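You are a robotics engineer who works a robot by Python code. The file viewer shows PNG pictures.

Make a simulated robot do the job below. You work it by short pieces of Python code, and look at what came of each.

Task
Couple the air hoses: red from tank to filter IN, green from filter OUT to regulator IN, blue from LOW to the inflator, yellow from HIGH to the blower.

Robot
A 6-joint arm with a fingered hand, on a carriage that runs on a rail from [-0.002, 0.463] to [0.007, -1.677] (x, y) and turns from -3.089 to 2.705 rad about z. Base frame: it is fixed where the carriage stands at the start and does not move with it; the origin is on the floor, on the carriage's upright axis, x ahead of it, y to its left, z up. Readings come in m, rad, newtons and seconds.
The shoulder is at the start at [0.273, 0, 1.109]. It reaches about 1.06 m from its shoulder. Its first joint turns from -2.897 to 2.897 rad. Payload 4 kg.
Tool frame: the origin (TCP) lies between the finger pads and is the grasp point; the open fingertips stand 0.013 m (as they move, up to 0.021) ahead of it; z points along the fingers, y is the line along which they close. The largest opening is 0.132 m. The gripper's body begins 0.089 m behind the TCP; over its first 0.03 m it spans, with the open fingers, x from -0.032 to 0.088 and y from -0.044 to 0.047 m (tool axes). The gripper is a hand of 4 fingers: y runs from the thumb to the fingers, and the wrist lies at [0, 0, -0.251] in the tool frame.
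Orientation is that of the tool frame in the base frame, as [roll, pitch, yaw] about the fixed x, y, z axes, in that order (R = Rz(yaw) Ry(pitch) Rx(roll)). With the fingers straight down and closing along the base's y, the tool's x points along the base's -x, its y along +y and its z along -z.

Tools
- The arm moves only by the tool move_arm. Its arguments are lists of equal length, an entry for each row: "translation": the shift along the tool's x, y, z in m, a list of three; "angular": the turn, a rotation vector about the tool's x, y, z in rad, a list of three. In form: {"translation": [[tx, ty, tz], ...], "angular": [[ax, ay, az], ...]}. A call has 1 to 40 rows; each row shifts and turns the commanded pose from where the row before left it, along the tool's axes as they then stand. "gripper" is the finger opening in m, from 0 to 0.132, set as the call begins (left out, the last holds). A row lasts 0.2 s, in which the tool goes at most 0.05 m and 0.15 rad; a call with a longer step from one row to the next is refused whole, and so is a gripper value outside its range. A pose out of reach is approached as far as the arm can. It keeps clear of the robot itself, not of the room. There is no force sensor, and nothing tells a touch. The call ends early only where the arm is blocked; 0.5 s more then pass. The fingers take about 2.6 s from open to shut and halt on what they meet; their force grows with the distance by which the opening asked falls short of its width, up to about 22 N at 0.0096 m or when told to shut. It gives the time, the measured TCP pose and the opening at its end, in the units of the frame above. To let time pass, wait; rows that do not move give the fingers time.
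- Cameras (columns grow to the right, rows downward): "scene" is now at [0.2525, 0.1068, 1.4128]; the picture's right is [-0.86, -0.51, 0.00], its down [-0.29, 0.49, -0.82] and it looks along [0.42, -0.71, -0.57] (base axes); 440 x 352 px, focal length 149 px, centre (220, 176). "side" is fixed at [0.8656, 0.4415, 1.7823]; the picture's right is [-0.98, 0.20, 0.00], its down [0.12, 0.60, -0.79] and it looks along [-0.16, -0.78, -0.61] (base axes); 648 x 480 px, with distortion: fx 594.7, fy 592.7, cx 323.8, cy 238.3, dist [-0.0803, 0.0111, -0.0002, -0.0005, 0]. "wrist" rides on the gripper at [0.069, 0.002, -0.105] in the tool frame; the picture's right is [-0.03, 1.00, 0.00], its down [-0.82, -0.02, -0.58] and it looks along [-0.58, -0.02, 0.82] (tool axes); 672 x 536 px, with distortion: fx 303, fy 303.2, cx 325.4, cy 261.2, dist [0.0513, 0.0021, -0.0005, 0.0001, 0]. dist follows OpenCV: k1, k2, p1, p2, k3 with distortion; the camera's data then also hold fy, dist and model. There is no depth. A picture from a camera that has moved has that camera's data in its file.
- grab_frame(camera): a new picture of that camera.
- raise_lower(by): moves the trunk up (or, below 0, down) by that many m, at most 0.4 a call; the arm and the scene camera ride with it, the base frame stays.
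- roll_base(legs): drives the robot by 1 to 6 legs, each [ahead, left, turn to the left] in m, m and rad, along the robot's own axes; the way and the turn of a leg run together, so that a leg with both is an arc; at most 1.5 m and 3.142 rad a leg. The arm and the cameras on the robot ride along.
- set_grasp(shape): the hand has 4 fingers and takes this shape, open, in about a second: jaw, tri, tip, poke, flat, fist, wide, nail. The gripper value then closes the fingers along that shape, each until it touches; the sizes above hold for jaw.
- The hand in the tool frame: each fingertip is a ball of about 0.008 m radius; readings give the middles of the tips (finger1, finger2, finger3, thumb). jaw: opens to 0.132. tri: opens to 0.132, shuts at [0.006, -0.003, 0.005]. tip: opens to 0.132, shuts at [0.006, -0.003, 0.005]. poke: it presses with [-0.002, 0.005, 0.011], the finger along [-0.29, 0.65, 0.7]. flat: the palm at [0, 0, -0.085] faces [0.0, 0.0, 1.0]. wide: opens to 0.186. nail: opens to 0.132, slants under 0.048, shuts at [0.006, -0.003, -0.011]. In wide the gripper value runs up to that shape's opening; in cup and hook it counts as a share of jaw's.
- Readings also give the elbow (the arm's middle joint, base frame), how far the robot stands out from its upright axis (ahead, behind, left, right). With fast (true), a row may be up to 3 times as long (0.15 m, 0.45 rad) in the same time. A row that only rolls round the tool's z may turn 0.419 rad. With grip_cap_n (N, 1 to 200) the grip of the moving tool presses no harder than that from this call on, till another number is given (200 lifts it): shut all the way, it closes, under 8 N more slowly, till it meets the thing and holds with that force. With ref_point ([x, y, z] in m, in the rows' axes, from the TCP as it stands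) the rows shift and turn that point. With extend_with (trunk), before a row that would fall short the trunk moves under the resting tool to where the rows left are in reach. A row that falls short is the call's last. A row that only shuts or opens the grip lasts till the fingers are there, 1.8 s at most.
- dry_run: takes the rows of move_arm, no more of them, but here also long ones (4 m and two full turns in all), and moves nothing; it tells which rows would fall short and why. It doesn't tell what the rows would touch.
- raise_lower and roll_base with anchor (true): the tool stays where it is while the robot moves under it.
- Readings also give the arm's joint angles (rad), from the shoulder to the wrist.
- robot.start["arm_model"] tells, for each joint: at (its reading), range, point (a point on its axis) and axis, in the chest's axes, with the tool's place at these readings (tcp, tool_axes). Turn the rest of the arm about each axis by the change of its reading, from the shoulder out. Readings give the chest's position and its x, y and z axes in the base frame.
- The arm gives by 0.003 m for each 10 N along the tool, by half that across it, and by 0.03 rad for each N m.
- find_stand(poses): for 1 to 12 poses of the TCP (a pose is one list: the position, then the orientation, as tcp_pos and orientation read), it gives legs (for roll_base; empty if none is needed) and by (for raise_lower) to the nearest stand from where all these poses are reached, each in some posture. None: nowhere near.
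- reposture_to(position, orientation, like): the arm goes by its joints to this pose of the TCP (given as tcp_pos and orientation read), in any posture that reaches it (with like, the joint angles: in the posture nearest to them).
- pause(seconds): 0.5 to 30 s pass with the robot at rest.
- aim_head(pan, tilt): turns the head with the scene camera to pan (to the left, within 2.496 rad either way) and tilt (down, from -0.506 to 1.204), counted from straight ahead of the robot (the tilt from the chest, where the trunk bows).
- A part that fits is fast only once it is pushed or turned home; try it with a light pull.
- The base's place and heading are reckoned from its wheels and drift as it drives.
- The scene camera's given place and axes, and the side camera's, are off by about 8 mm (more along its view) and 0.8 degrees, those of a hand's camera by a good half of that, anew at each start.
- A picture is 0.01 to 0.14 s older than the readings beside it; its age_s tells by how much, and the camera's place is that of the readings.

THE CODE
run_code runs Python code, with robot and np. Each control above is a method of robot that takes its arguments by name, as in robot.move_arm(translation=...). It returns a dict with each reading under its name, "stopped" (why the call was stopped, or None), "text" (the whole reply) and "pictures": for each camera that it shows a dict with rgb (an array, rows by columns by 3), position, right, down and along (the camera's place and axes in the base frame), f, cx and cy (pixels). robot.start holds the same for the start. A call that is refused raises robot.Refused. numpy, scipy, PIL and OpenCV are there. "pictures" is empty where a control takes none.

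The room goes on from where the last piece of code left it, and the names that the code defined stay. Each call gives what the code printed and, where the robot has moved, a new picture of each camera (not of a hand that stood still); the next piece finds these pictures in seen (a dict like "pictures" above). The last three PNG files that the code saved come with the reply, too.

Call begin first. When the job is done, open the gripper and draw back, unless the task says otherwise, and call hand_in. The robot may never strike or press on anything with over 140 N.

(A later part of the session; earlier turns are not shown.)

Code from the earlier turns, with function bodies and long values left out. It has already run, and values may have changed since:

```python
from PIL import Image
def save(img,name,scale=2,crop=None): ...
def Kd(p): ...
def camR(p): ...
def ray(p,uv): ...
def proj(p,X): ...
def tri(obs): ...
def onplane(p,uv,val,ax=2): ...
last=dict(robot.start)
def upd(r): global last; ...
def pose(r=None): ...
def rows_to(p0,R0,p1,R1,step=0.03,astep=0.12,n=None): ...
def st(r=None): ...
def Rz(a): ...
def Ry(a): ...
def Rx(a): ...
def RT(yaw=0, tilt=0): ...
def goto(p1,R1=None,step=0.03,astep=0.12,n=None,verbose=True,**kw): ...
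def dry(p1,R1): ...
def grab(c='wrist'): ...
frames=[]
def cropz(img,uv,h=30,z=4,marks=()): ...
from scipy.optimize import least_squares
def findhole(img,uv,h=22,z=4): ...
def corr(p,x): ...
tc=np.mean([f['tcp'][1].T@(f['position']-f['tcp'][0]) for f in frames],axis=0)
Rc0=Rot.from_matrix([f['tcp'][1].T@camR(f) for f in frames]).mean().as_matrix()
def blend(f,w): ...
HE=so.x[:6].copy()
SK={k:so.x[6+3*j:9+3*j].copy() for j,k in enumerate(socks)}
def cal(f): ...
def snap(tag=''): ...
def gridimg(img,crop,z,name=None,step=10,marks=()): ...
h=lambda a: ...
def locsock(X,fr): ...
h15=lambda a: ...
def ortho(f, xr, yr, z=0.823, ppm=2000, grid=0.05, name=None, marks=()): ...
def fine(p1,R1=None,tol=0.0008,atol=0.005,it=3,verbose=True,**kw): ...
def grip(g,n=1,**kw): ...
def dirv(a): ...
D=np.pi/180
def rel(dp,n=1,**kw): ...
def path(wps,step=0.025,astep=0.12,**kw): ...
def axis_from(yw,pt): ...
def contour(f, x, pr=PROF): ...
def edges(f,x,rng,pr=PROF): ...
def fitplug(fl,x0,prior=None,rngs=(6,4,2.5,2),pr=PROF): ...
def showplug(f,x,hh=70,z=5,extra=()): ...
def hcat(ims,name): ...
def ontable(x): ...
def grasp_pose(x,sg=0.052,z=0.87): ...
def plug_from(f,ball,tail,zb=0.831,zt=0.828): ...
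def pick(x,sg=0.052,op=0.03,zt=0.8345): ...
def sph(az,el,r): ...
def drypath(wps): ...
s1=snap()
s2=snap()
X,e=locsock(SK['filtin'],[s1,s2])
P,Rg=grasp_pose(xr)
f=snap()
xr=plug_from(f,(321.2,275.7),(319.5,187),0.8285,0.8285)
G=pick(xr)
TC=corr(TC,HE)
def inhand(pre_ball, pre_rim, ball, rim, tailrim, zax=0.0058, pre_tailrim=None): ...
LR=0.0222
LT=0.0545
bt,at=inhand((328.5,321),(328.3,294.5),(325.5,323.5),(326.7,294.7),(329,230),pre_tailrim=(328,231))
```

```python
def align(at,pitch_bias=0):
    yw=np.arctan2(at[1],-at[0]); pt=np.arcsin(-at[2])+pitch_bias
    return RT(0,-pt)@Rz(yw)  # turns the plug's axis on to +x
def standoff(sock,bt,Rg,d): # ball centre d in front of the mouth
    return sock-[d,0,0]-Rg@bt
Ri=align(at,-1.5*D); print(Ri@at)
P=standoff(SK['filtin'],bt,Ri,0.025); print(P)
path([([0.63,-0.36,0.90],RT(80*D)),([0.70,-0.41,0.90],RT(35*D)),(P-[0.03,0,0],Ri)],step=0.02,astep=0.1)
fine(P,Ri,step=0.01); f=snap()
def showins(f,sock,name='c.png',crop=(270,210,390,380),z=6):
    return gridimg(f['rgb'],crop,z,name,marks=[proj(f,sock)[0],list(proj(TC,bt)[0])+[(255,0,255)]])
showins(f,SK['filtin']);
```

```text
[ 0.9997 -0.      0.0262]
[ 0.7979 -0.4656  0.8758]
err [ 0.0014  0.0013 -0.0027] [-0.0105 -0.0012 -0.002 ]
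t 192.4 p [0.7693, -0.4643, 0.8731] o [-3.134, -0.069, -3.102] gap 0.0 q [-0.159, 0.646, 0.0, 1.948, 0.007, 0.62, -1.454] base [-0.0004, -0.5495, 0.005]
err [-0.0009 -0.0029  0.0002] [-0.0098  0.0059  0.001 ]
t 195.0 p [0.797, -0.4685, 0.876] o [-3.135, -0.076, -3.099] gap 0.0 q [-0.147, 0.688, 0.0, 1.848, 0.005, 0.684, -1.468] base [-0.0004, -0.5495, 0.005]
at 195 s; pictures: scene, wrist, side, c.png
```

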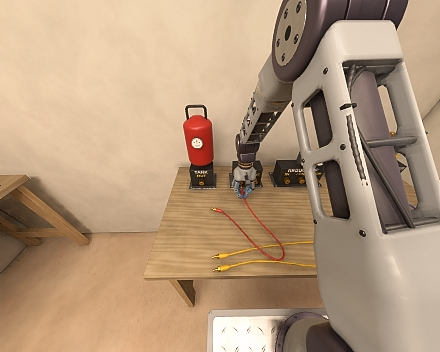

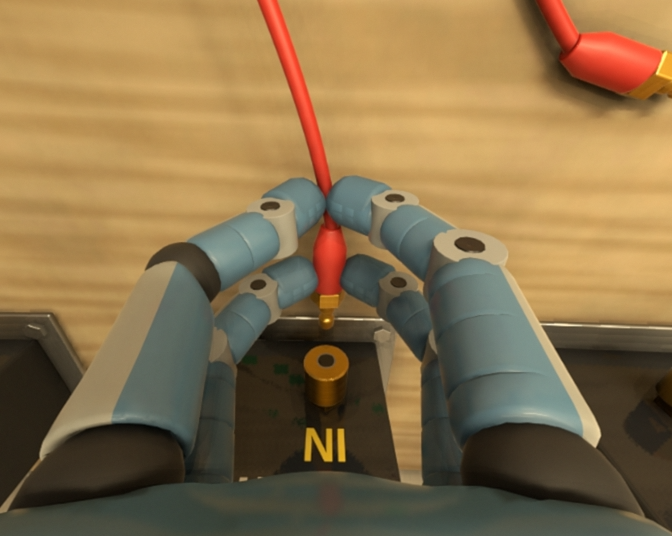

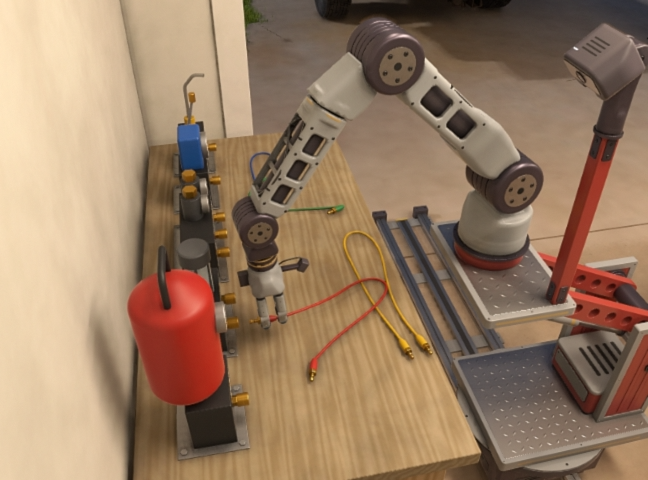

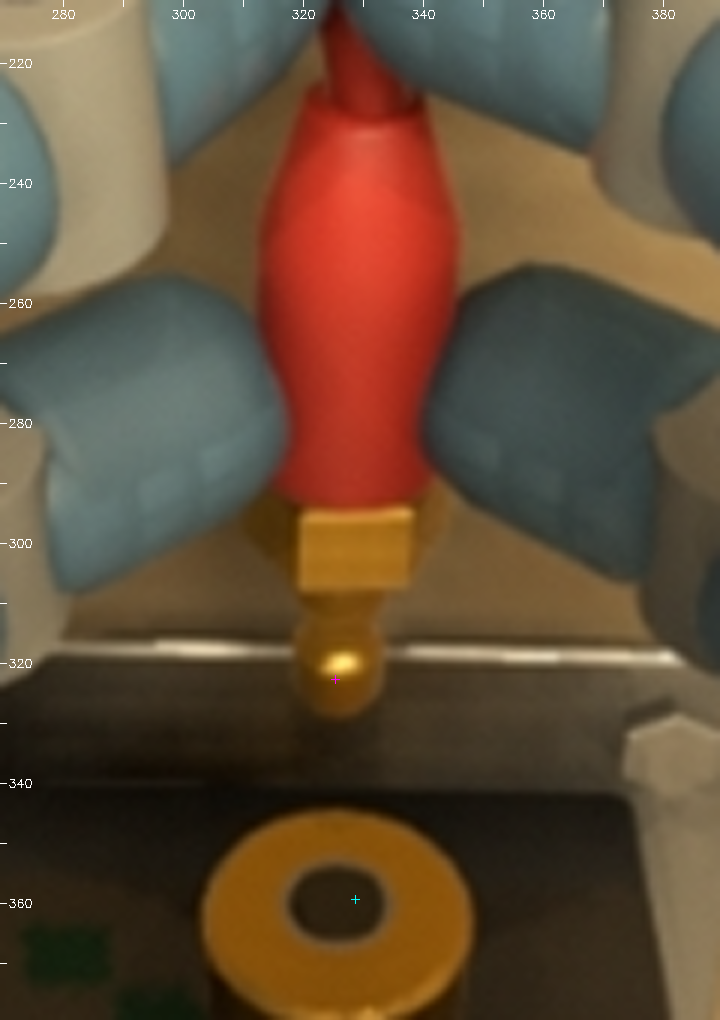

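```python
def gap2(f,sock,bt,q=None,show=True):
    # vector (base axes) from the ball centre to the hole centre, from this picture
    if q is None: q=findhole(f['rgb'],proj(f,sock)[0])
    Xx=onplane(f,q,sock[0],0);Xz=onplane(f,q,sock[2],2)
    o,v=ray(f,q); X=o+v*((sock-o)@v)
    Rt=camR(f)@camR(TC).T; ball=f['position']+Rt@(bt-TC['position'])
    if show: print('hole px',q,'X',X,'onx',Xx,'onz',Xz,'ball',ball,'gap',X-ball)
    return X-ball
bt,at=inhand((328.5,321),(328.3,294.5),(325.8,321.7),(328,294.5),(330.5,229.5),pre_tailrim=(328,231))
g=gap2(f,SK['filtin'],bt)
rel(g-[0.014,0,0],2); f=snap(); g=gap2(f,SK['filtin'],bt); a=showins(f,SK['filtin'],None,(285,280,375,380))
rel(g-[0.008,0,0],2); f=snap(); g=gap2(f,SK['filtin'],bt); b=showins(f,SK['filtin'],None,(285,280,375,380)); hcat([a,b],'c.png'); st()
```

```text
pre [-0.0466 -0.0002  0.0043] [-0.3202  2.636 ] [-0.  -0.6  0.1  1.5  0.1 -0.  -0.8]
held [-0.0465 -0.0015  0.0037] [-2.839   4.4782] [ 0.2 -0.5 -0.3  1.   0.1 -0.7 -0.2]
hole px [325.7068 360.1501] X [ 0.8694 -0.4671  0.8702] onx [ 0.8691 -0.4671  0.8705] onz [ 0.8698 -0.4671  0.8699] ball [ 0.843  -0.4677  0.8678] gap [0.0264 0.0006 0.0024]
hole px [325.0374 341.4702] X [ 0.8693 -0.4663  0.8701] onx [ 0.8691 -0.4663  0.8702] onz [ 0.8695 -0.4663  0.8699] ball [ 0.8547 -0.4662  0.8701] gap [ 0.0146 -0.0001 -0.0001]
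Traceback (most recent call last):
  File "code39", line 13, in <module>
    rel(g-[0.008,0,0],2); f=snap(); g=gap2(f,SK['filtin'],bt); b=showins(f,SK['filtin'],None,(285,280,375,380)); hcat([a,b],'c.png'); st()
                                      ~~~~^^^^^^^^^^^^^^^^^^^
  File "code39", line 5, in gap2
    Xx=onplane(f,q,sock[0],0);Xz=onplane(f,q,sock[2],2)
  File "code2", line 26, in onplane
    o,v=ray(p,uv); return o+v*(val-o[ax])/v[ax]
        ~~~^^^^^^
  File "code2", line 13, in ray
    n=cv2.undistortPoints(np.array([[uv]],float),K,d)[0,0]
      ~~~~~~~~~~~~~~~~~~~^^^^^^^^^^^^^^^^^^^^^^^^^^^^
cv2.error: OpenCV(4.12.0) /io/opencv/modules/calib3d/src/undistort.dispatch.cpp:538: error: (-215:Assertion failed) npoints >= 0 && src.isContinuous() && (depth == CV_32F || depth == CV_64F) in function 'undistortPoints'
at 197 s; pictures: scene, wrist, side
```

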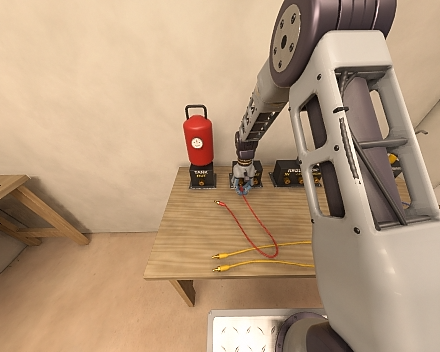

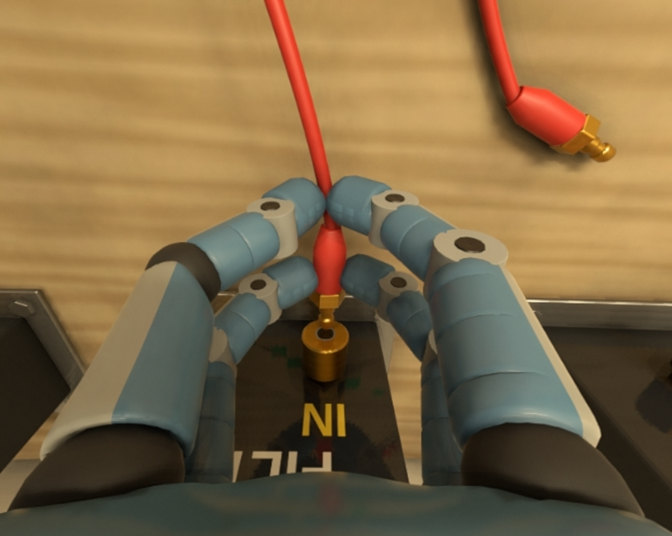

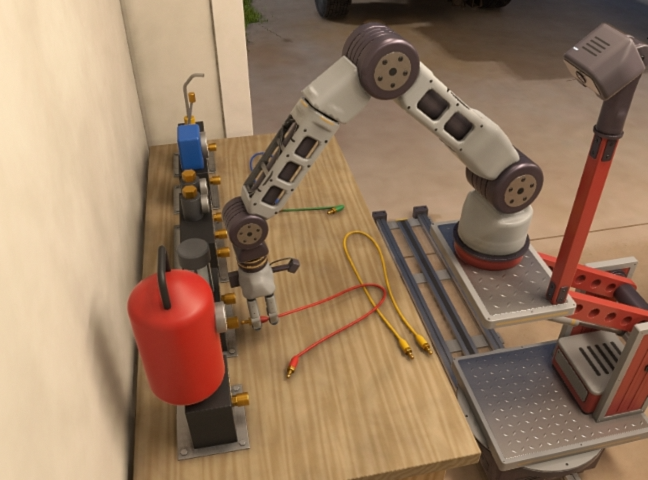

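```python
def push(n,d=0.003,z=4,dv=None):
    ims=[gridimg(snap()['rgb'],(290,215,365,365),z)]; p0=pose()[0]
    for i in range(n):
        rel([d,0,0] if dv is None else dv); print(i,'moved',(pose()[0]-p0)*1000,last['orientation'],last['finger_gap'])
        ims.append(gridimg(snap()['rgb'],(290,215,365,365),z))
    hcat(ims,'c.png')
st(); push(4)
```

```text
t 196.5 p [0.8152, -0.4648, 0.8779] o [-3.137, -0.08, -3.098] gap 0.0 q [-0.143, 0.714, 0.0, 1.782, 0.005, 0.724, -1.471] base [-0.0004, -0.5495, 0.005]
0 moved [ 3.5 -0.7 -0.9] [-3.137, -0.08, -3.098] 0.0
1 moved [ 6.2 -1.4 -0.5] [-3.137, -0.079, -3.098] 0.0
2 moved [ 9.  -1.8  0.3] [-3.137, -0.074, -3.1] 0.0
3 moved [11.2 -1.2  0.1] [-3.137, -0.078, -3.1] 0.0
at 199 s; pictures: scene, wrist, side, c.png
```

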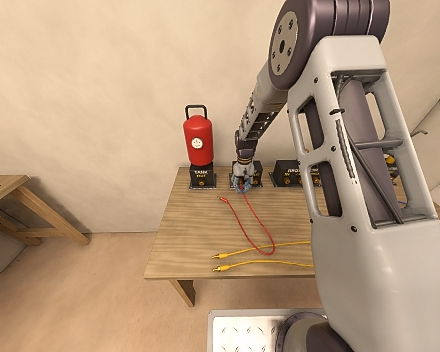

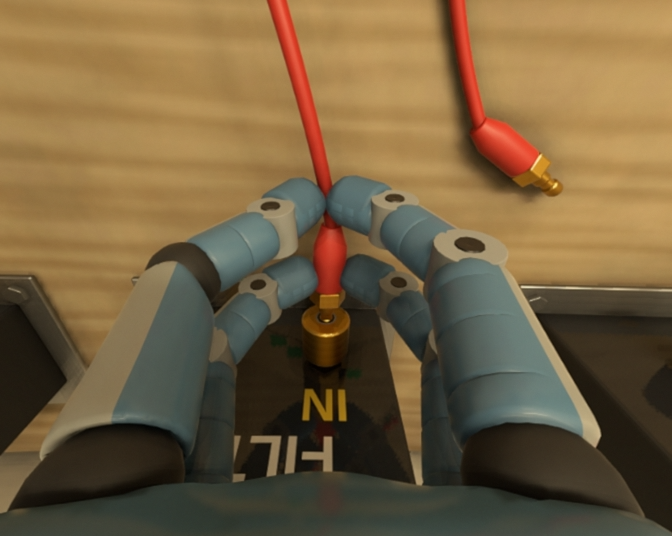

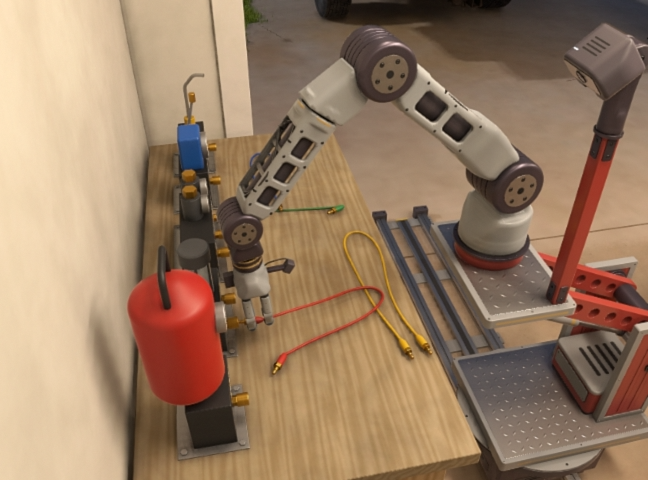

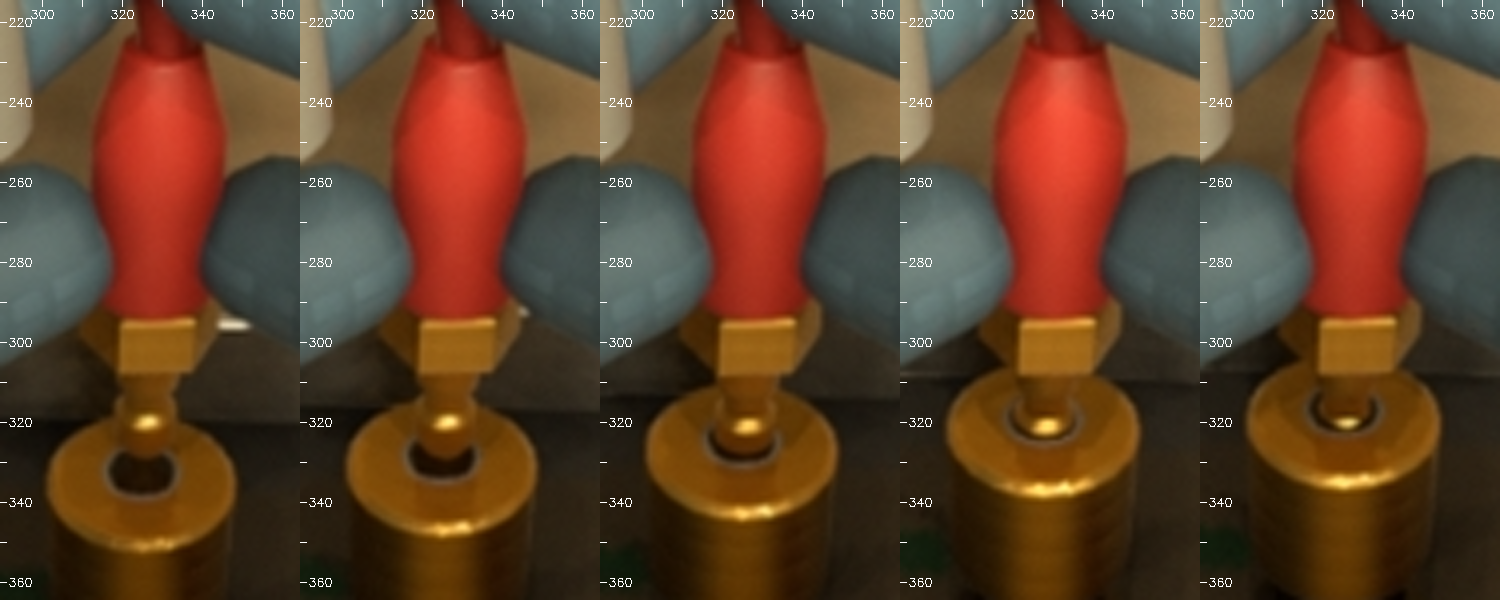

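```python
push(4); st()
```

```text
0 moved [4.4 1.7 1.6] [-3.136, -0.074, -3.1] 0.0
1 moved [5.6 0.1 1.9] [-3.137, -0.077, -3.098] 0.0
2 moved [6.1 0.8 0.4] [-3.136, -0.081, -3.098] 0.0
3 moved [7.3 0.  1. ] [-3.136, -0.082, -3.099] 0.0
t 201.8 p [0.8337, -0.466, 0.879] o [-3.136, -0.082, -3.099] gap 0.0 q [-0.138, 0.744, 0.0, 1.712, 0.003, 0.768, -1.475] base [-0.0004, -0.5495, 0.005]
at 202 s; pictures: scene, wrist, side, c.png
```

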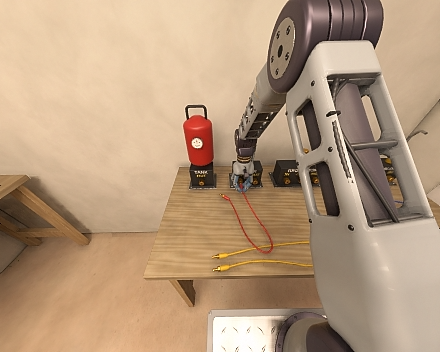

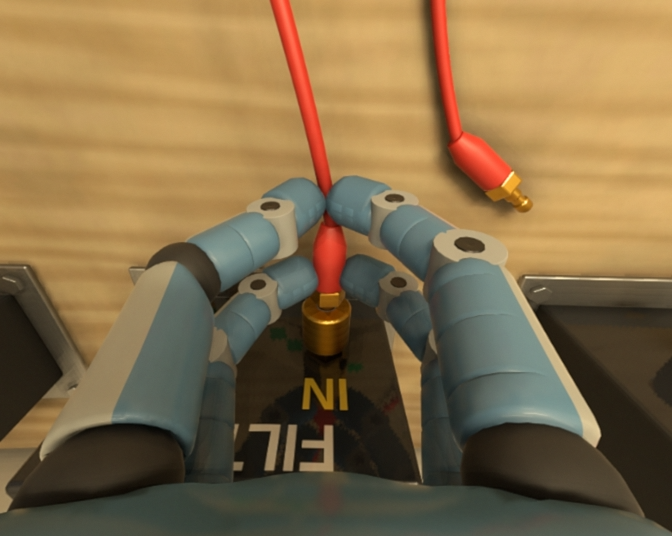

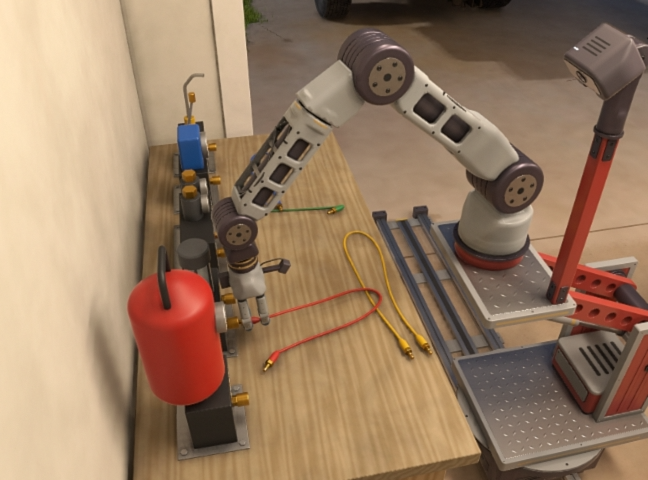

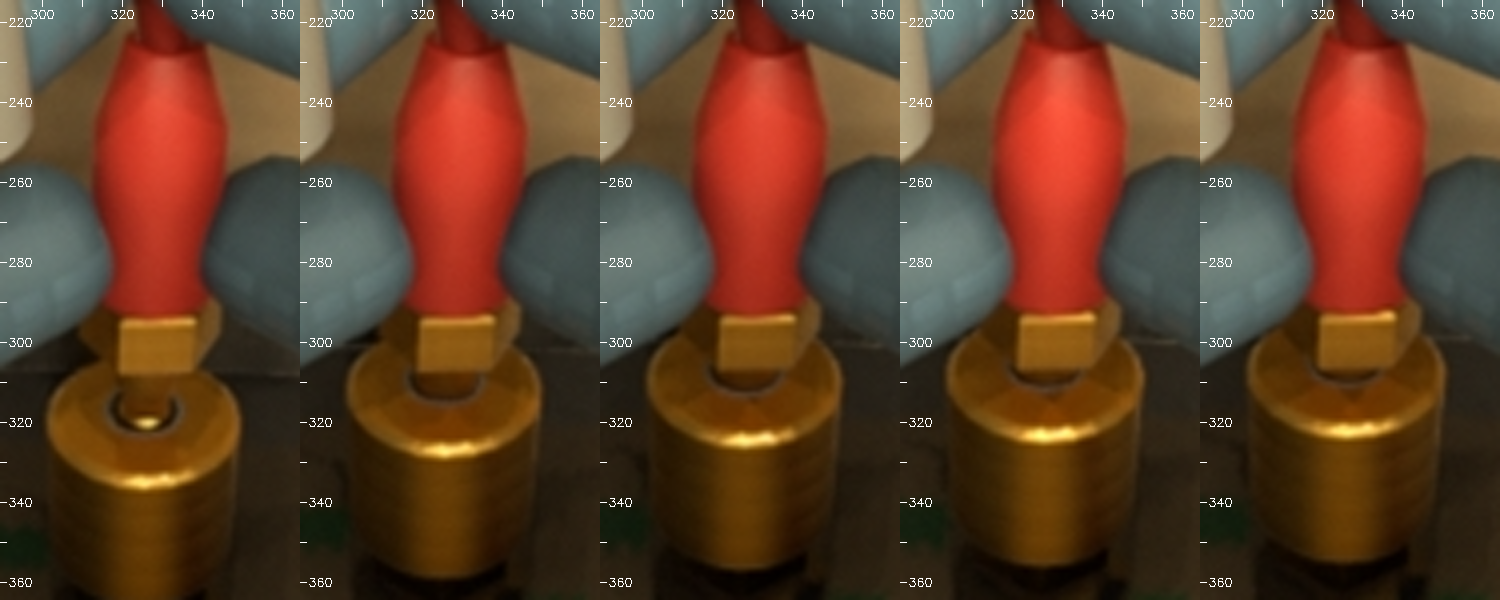

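```python
push(4); st()
```

```text
0 moved [ 3.2 -1.6 -0.4] [-3.136, -0.082, -3.099] 0.0
1 moved [ 4.3 -0.3  0.8] [-3.134, -0.086, -3.099] 0.0
2 moved [ 4.7 -0.6  1. ] [-3.135, -0.089, -3.098] 0.0
3 moved [ 5.7 -1.1 -0.1] [-3.135, -0.094, -3.096] 0.0
t 204.0 p [0.8394, -0.4671, 0.8789] o [-3.135, -0.094, -3.096] gap 0.0 q [-0.136, 0.759, 0.0, 1.679, 0.003, 0.799, -1.478] base [-0.0004, -0.5495, 0.005]
at 204 s; pictures: scene, wrist, side, c.png
```

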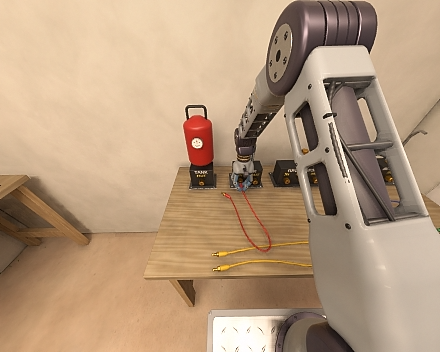

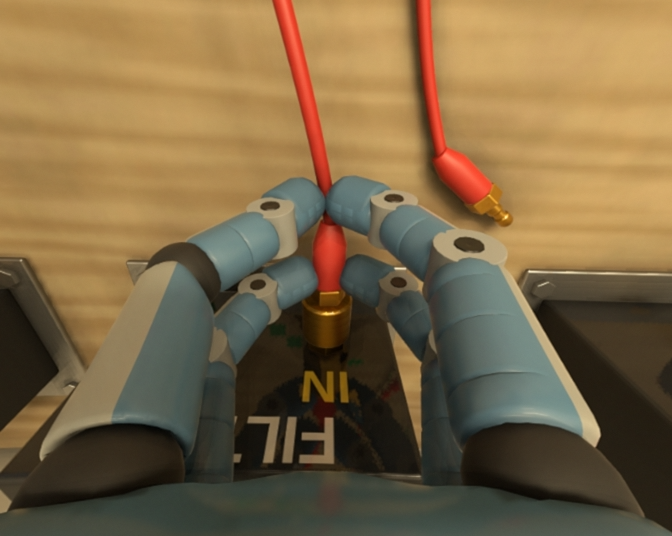

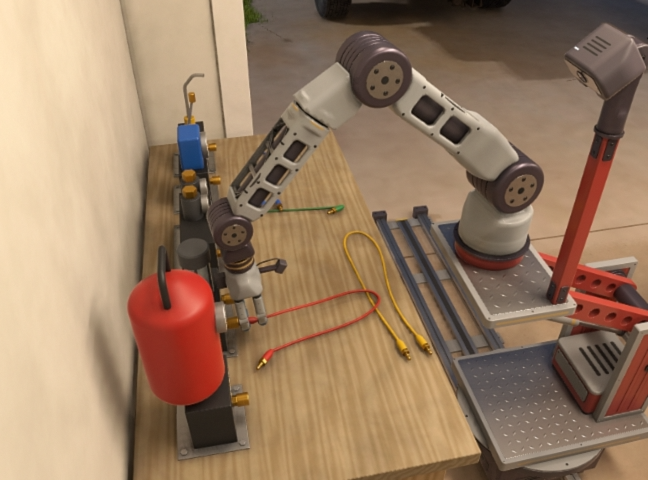

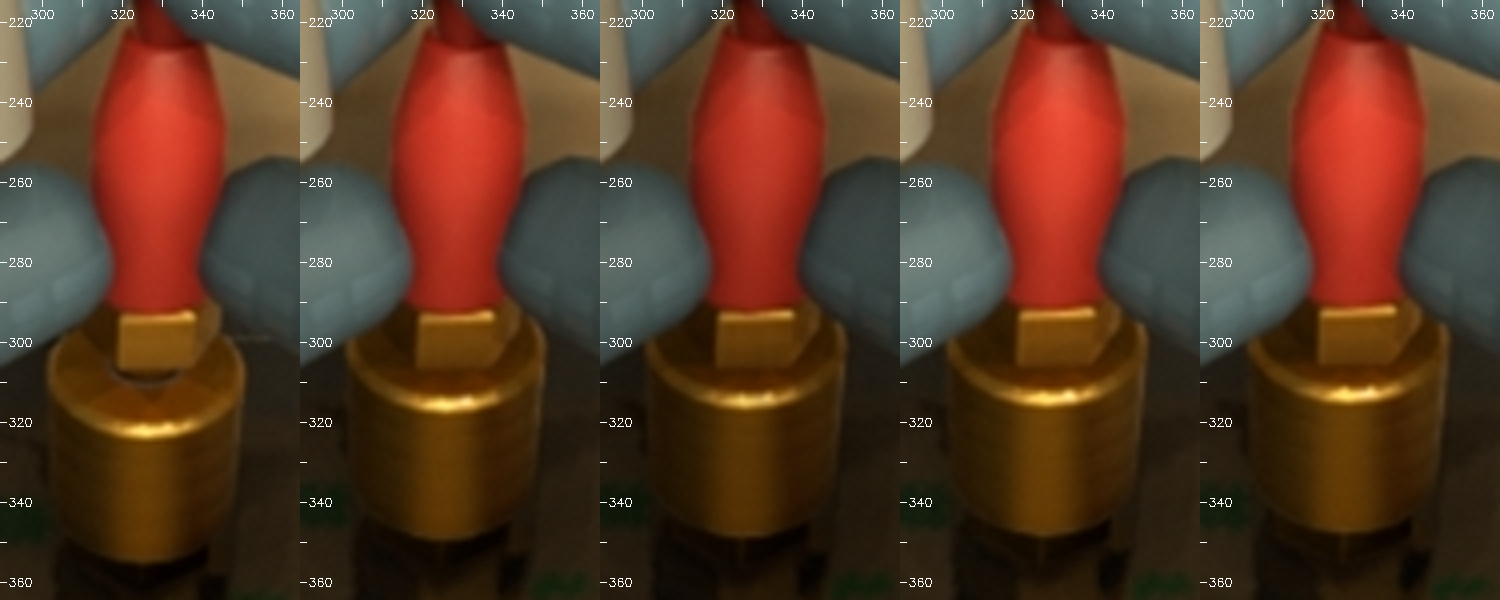

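```python
push(4,-0.005); st()
```

```text
0 moved [-1.2 -0.1 -0.4] [-3.138, -0.088, -3.096] 0.0
1 moved [-1.7 -0.4  0.3] [-3.137, -0.077, -3.099] 0.0
2 moved [-2.2  0.8 -0.3] [-3.136, -0.074, -3.101] 0.0
3 moved [-3.5  0.6 -0.4] [-3.137, -0.065, -3.098] 0.0
t 205.8 p [0.8359, -0.4665, 0.8785] o [-3.137, -0.065, -3.098] gap 0.0 q [-0.14, 0.737, 0.0, 1.723, 0.002, 0.747, -1.47] base [-0.0004, -0.5495, 0.005]
at 206 s; pictures: scene, wrist, side, c.png
```

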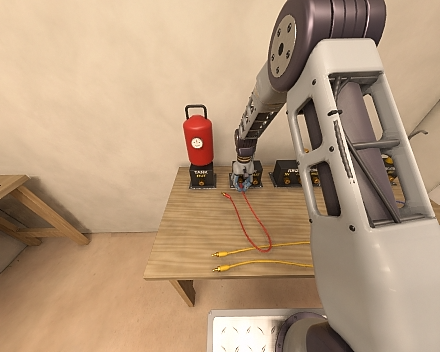

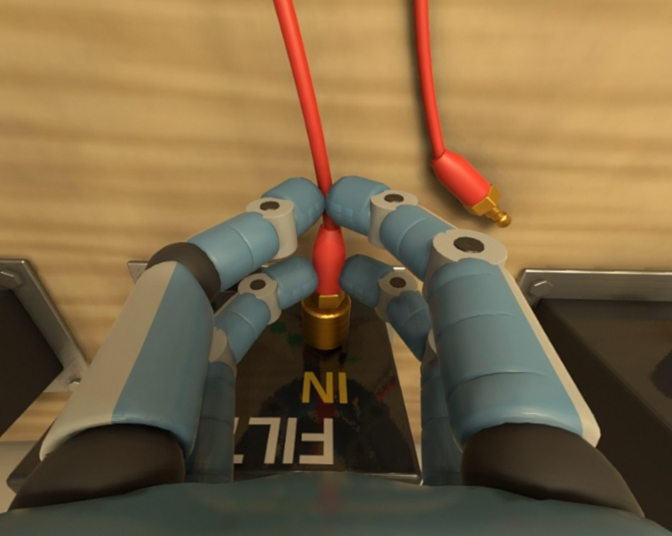

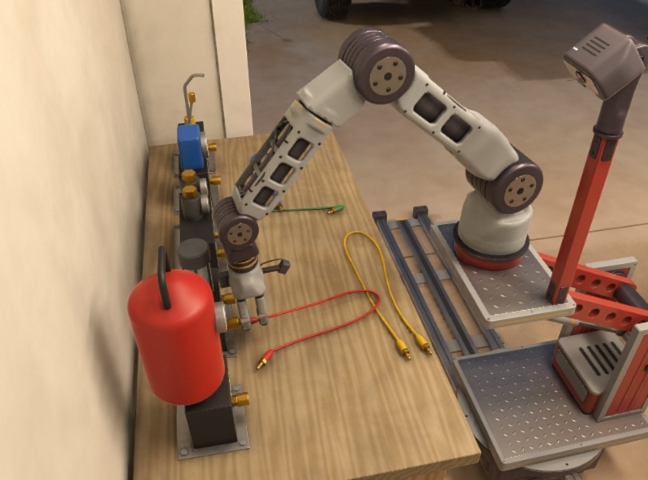

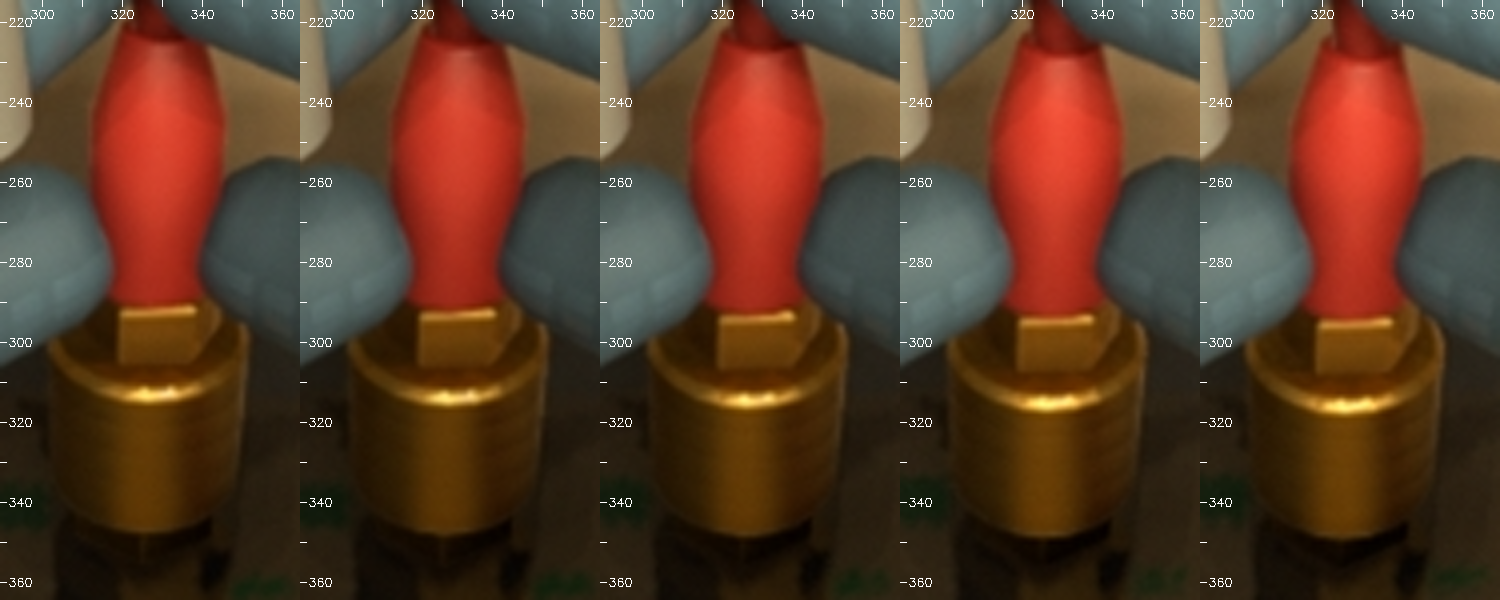

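```python
rel([0.005,0,0]); grip(0.04); rel([-0.01,0,0.06],4); 
goto([0.76,-0.38,0.96],RT(0)); grip(0.1); f=snap(); st()
ortho(f,(0.62,0.93),(-0.55,-0.2),z=0.8285,ppm=3000,name='o.png');
```

```text
gap 0.0422 [[0.0174, 0.0293, 0.0055], [-0.0178, 0.0294, 0.0046], [-0.0174, -0.0285, 0.0052], [0.0186, -0.0291, 0.0052]]
err [-0.0005 -0.0014  0.0006] [ 0.0016 -0.005   0.0016]
t 210.1 p [0.7595, -0.3814, 0.9606] o [3.14, 0.005, -3.14] gap 0.0421 q [-0.326, 0.48, 0.0, 1.934, 0.003, 0.724, -1.246] base [-0.0004, -0.5495, 0.005]
gap 0.0979 [[0.0179, 0.0564, 0.0061], [-0.0179, 0.0586, 0.0052], [-0.0178, -0.0572, 0.0048], [0.0182, -0.0583, 0.0056]]
t 211.7 p [0.76, -0.3814, 0.9607] o [3.138, 0.004, -3.14] gap 0.0979 q [-0.325, 0.482, 0.0, 1.93, 0.007, 0.726, -1.25] base [-0.0004, -0.5495, 0.005]
at 212 s; pictures: scene, wrist, side, o.png
```

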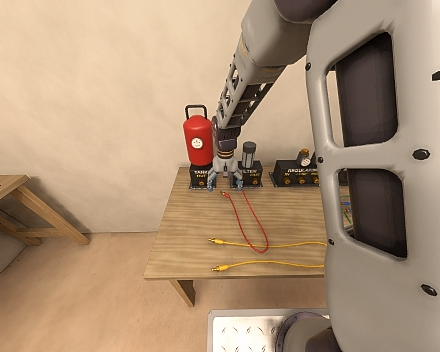

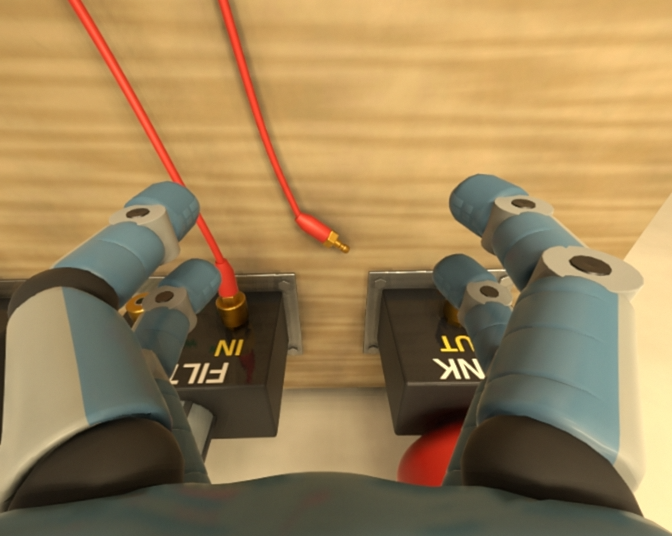

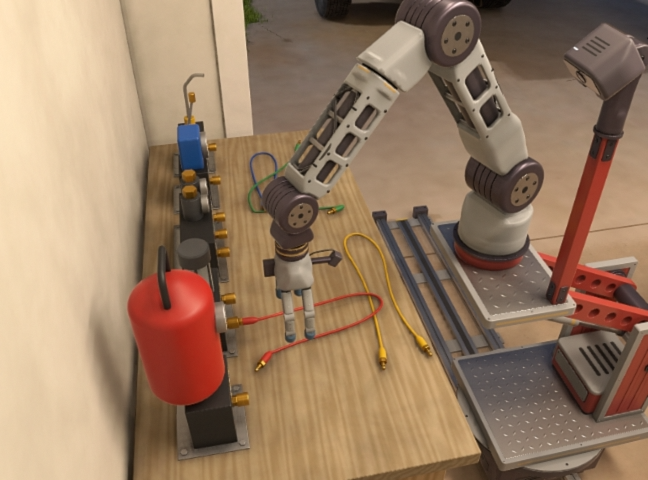

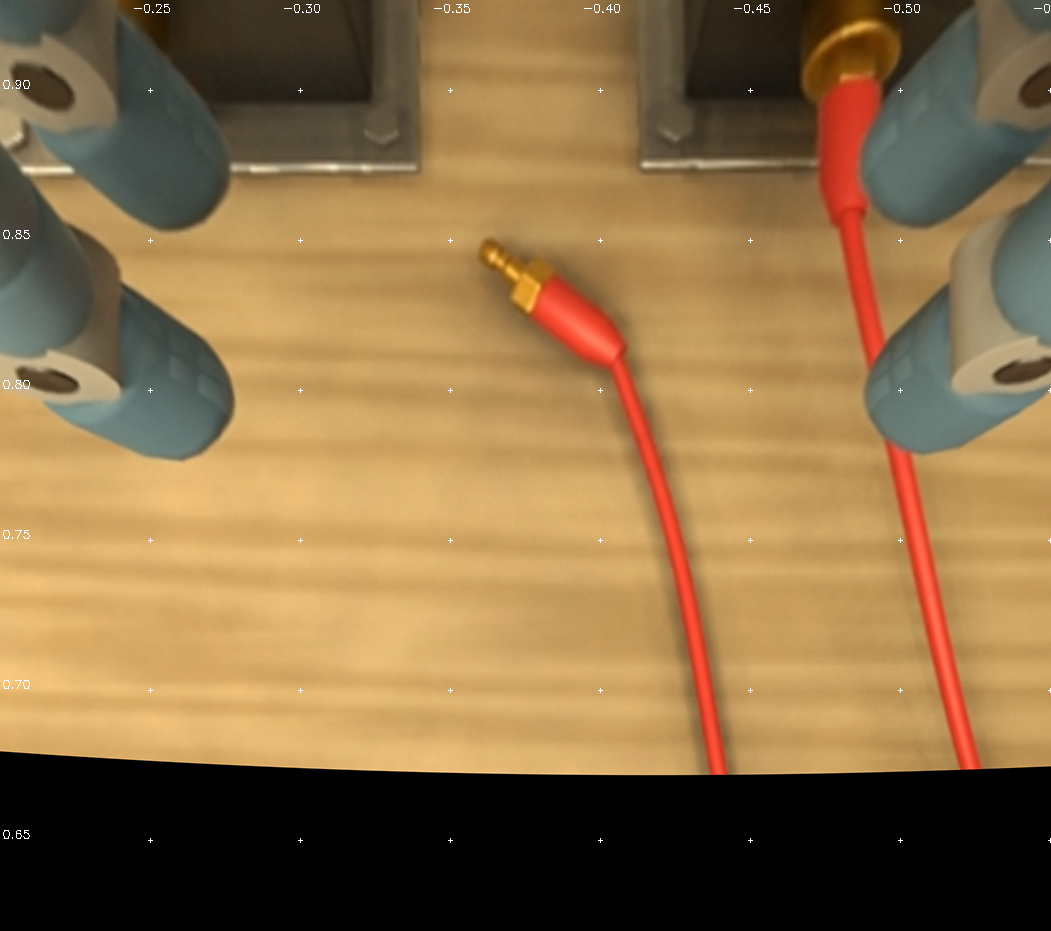

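```python
g0=G[0]
for nm,uv in {'L knuckle out':(86,283),'L knuckle c':(120,268),'L dip':(228,209),'R knuckle out':(563,256),'R knuckle c':(520,250),'R dip':(438,199),'L base out':(20,470),'R base out':(620,455)}.items():
    print(nm,onplane(TC,uv,0.026,0))
xr=plug_from(f,(345.5,248.5),(300,215.5),0.8285,0.8285)
a=gridimg(g0['rgb'],(0,150,672,536),1.5,step=20); Image.fromarray(a).save('c.png')
sd=grab('side'); p,R=pose()
mk=[proj(sd,p+R@np.array(v))[0] for v in ([0,0,0],[0,0,-0.251],[-0.05,0,-0.251],[0.05,0,-0.251],[0,0,-0.18],[-0.04,0,-0.18])]
gridimg(sd['rgb'],(190,160,370,350),5,'d.png',marks=mk);
```

```text
L knuckle out [ 0.026  -0.0551 -0.0516]
L knuckle c [ 0.026  -0.0507 -0.046 ]
L dip [ 0.026  -0.0332 -0.0136]
R knuckle out [ 0.026   0.0576 -0.0434]
R knuckle c [ 0.026   0.0491 -0.0404]
R dip [ 0.026   0.0381 -0.0082]
L base out [ 0.026  -0.0392 -0.0885]
R base out [ 0.026   0.0367 -0.0875]
ball [ 0.8457 -0.363   0.8285] tail [ 0.8106 -0.4036  0.8285] len 0.05361363492949151 yaw 49.179886265258624
at 213 s; pictures: c.png, d.png
```

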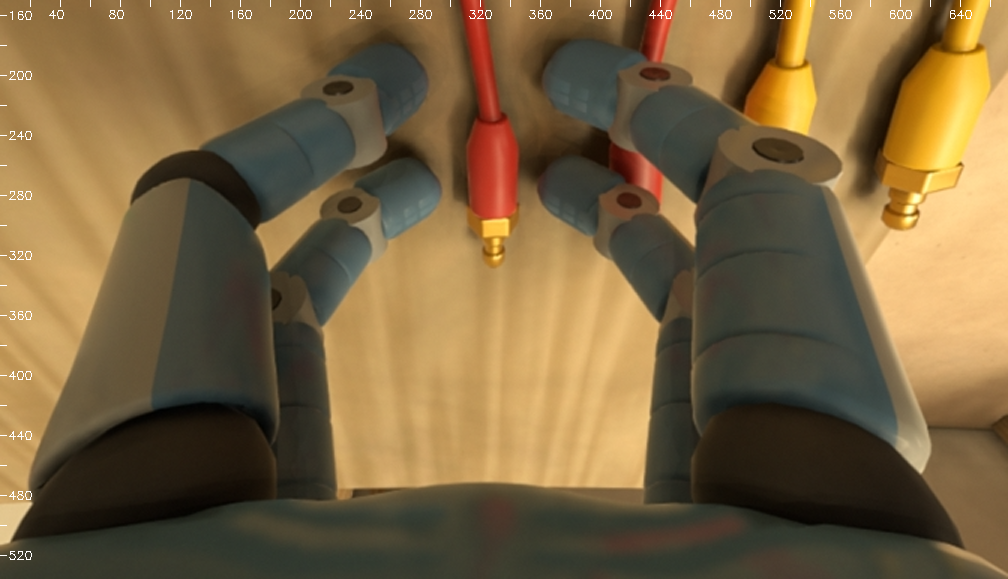

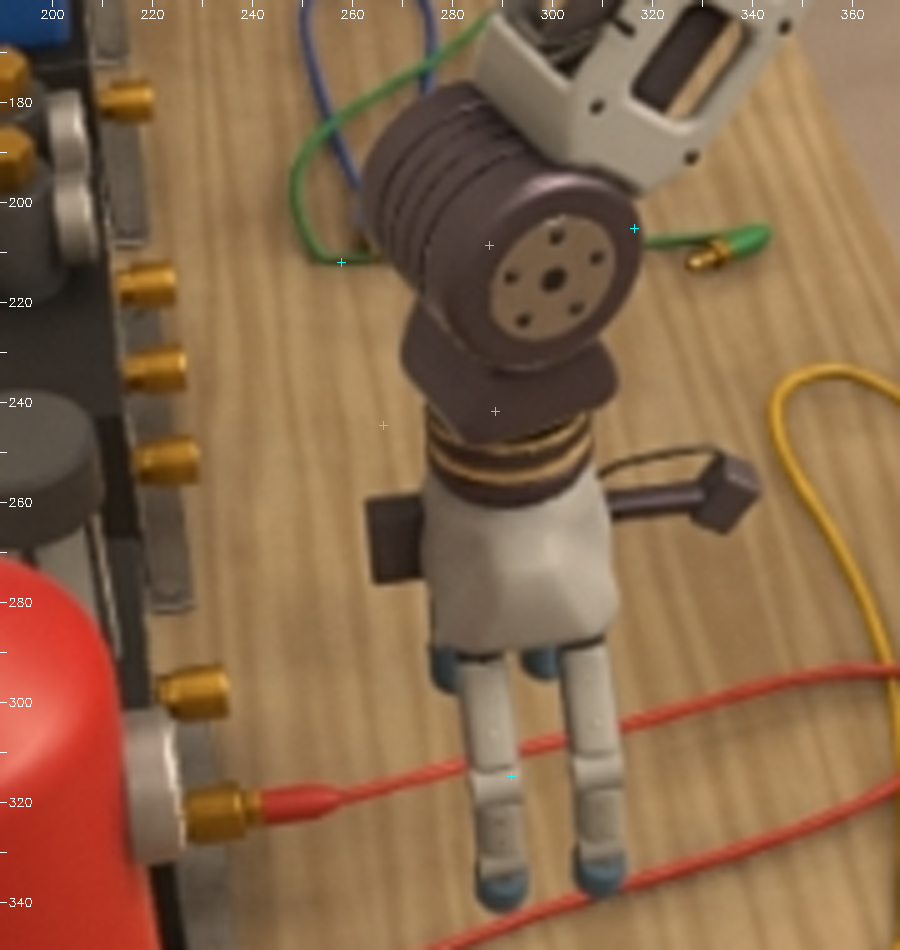

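```python
goto([0.70,-0.40,1.0],RT(0))
upd(robot.roll_base(legs=[[0,0.22,0]])); st()
goto([0.70,-0.31,1.05],RT(0,0.5)); t1=snap()
goto([0.70,-0.22,1.05],RT(0,0.5)); t2=snap()
Image.fromarray(np.hstack([gridimg(t['rgb'],(180,150,480,500),2,step=20) for t in (t1,t2)])).save('c.png')
```

```text
err [-0.0019  0.0005  0.0015] [-0.0016  0.004   0.0026]
t 214.3 p [0.6981, -0.3995, 1.0015] o [-3.14, -0.004, -3.139] gap 0.0979 q [-0.333, 0.304, 0.0, 2.093, -0.002, 0.749, -1.236] base [-0.0004, -0.5495, 0.005]
t 216.1 p [0.6968, -0.1756, 1.002] o [-3.139, -0.006, -3.135] gap 0.0979 q [-0.333, 0.305, 0.0, 2.089, -0.002, 0.752, -1.236] base [-0.0007, -0.3282, 0.011]
err [-0.0015  0.0003 -0.0014] [-0.0014 -0.006   0.0048]
t 217.6 p [0.6985, -0.3097, 1.0486] o [-3.14, 0.506, -3.136] gap 0.0979 q [-0.042, -0.012, 0.0, 2.468, -0.129, 0.183, -1.405] base [0.0049, -0.3276, 0.008]
err [ 0.0033  0.0019 -0.0006] [-0.0014  0.005  -0.0064]
t 218.5 p [0.7033, -0.2181, 1.0494] o [-3.14, 0.495, 3.136] gap 0.0979 q [-0.33, 0.033, 0.0, 2.407, -0.62, 0.283, -0.667] base [0.0049, -0.3276, 0.008]
at 219 s; pictures: scene, wrist, side, c.png
```

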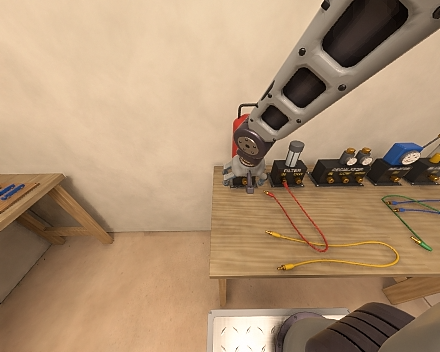

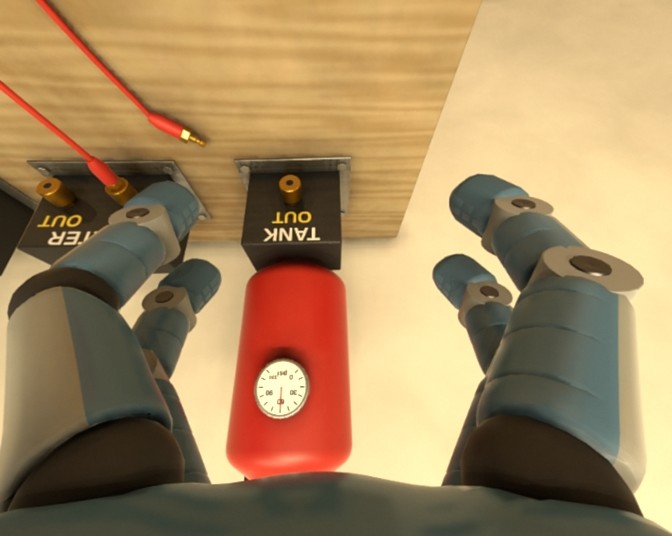

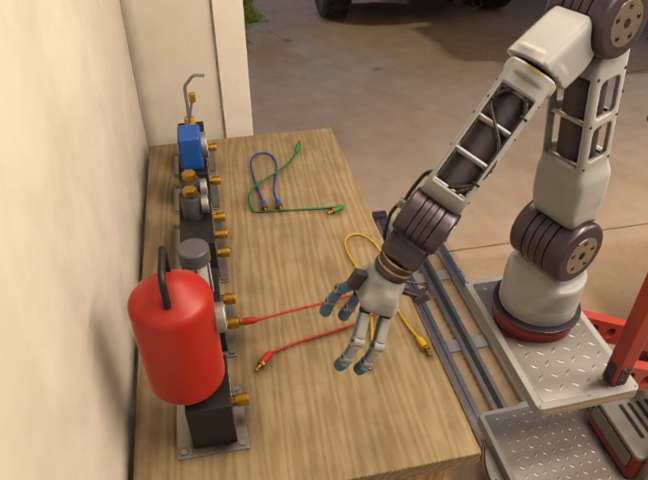

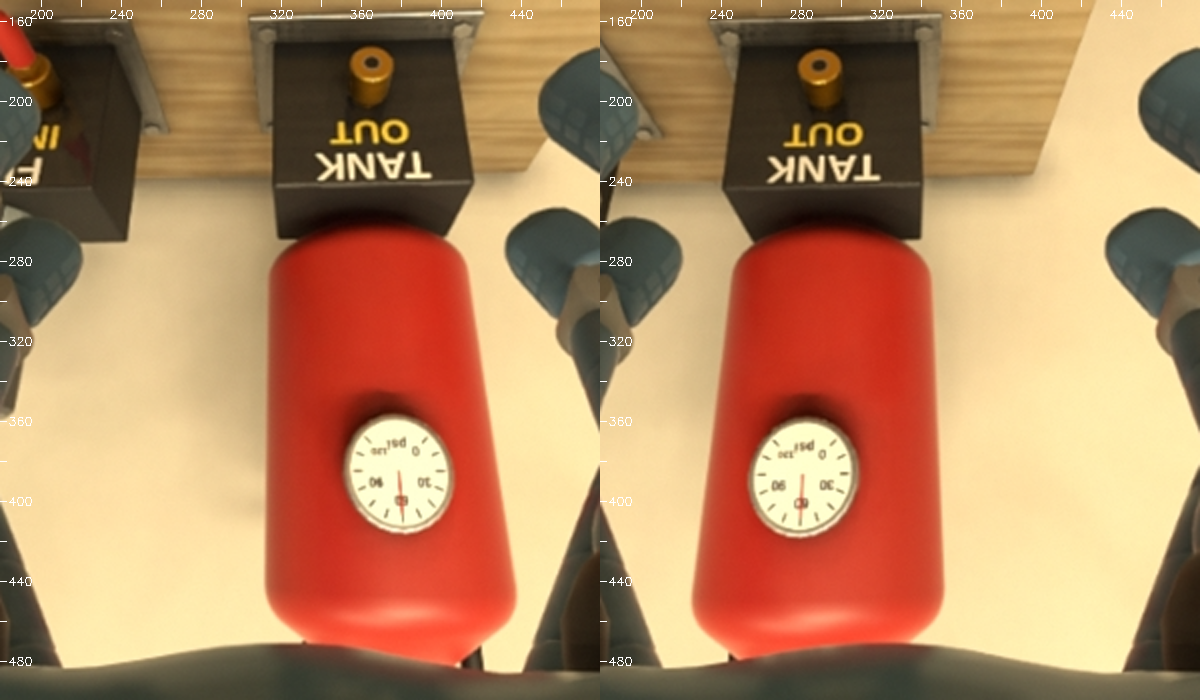

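```python
print('gauge',*tri([(t1,(378.5,385.5)),(t2,(281,387.5))]),'top',*tri([(t1,(380,416)),(t2,(279.5,418))]))
X,e=locsock(SK['tank'],[t1,t2]); print(X,e)
for t in (t1,t2): print(onplane(t,findhole(t['rgb'],proj(t,X)[0]),0.870))
print('box top',*tri([(t1,(316.5,241.5)),(t2,(241,243))]))
xr=plug_from(t2,(202,143.5),(150,117.5),0.8285,0.8285)
P,Rg=grasp_pose(xr); goto([0.74,-0.36,0.98],RT(20*D)); grip(0.03); goto([P[0],P[1],0.94],Rg); fine(P,Rg,it=1,step=0.015); f=snap()
gridimg(f['rgb'],(240,150,410,320),6,'c.png');
```

```text
gauge [ 0.8924 -0.2634  1.0897] [0.0001 0.0001] top [ 0.8961 -0.2637  1.1143] [0.0003 0.0003]
[ 0.8712 -0.2637  0.8668] [0.0003 0.0003]
[ 0.867  -0.2643  0.87  ]
[ 0.868  -0.2631  0.87  ]
box top [ 0.9044 -0.3225  0.9295] [0.0001 0.0001]
ball [ 0.8485 -0.3634  0.8285] tail [ 0.8144 -0.4039  0.8285] len 0.05291453519201429 yaw 49.93487296865337
err [-0.0008 -0.001   0.0014] [0.0034 0.0012 0.0065]
t 220.2 p [0.7392, -0.361, 0.9814] o [3.138, 0.0, -2.786] gap 0.0979 q [0.091, 0.368, 0.0, 2.061, 0.005, 0.712, -2.012] base [0.0049, -0.3276, 0.008]
gap 0.0288 [[0.0179, 0.0196, 0.0056], [-0.0183, 0.0196, 0.0054], [-0.0181, -0.02, 0.0052], [0.0182, -0.0231, 0.0043]]
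err [-0.      0.0004  0.0001] [ 0.0064  0.0045 -0.0049]
t 223.5 p [0.8174, -0.4, 0.9401] o [3.134, 0.002, -2.275] gap 0.0304 q [0.148, 0.583, 0.0, 1.817, 0.009, 0.747, -2.587] base [0.0049, -0.3276, 0.008]
err [ 0.0004 -0.0019 -0.0001] [-0.     -0.0047  0.0011]
t 225.4 p [0.8178, -0.4023, 0.8699] o [-3.138, 0.003, -2.269] gap 0.0304 q [0.148, 0.696, 0.0, 1.843, 0.002, 0.597, -2.585] base [0.0049, -0.3276, 0.008]
at 225 s; pictures: scene, wrist, side, c.png
```

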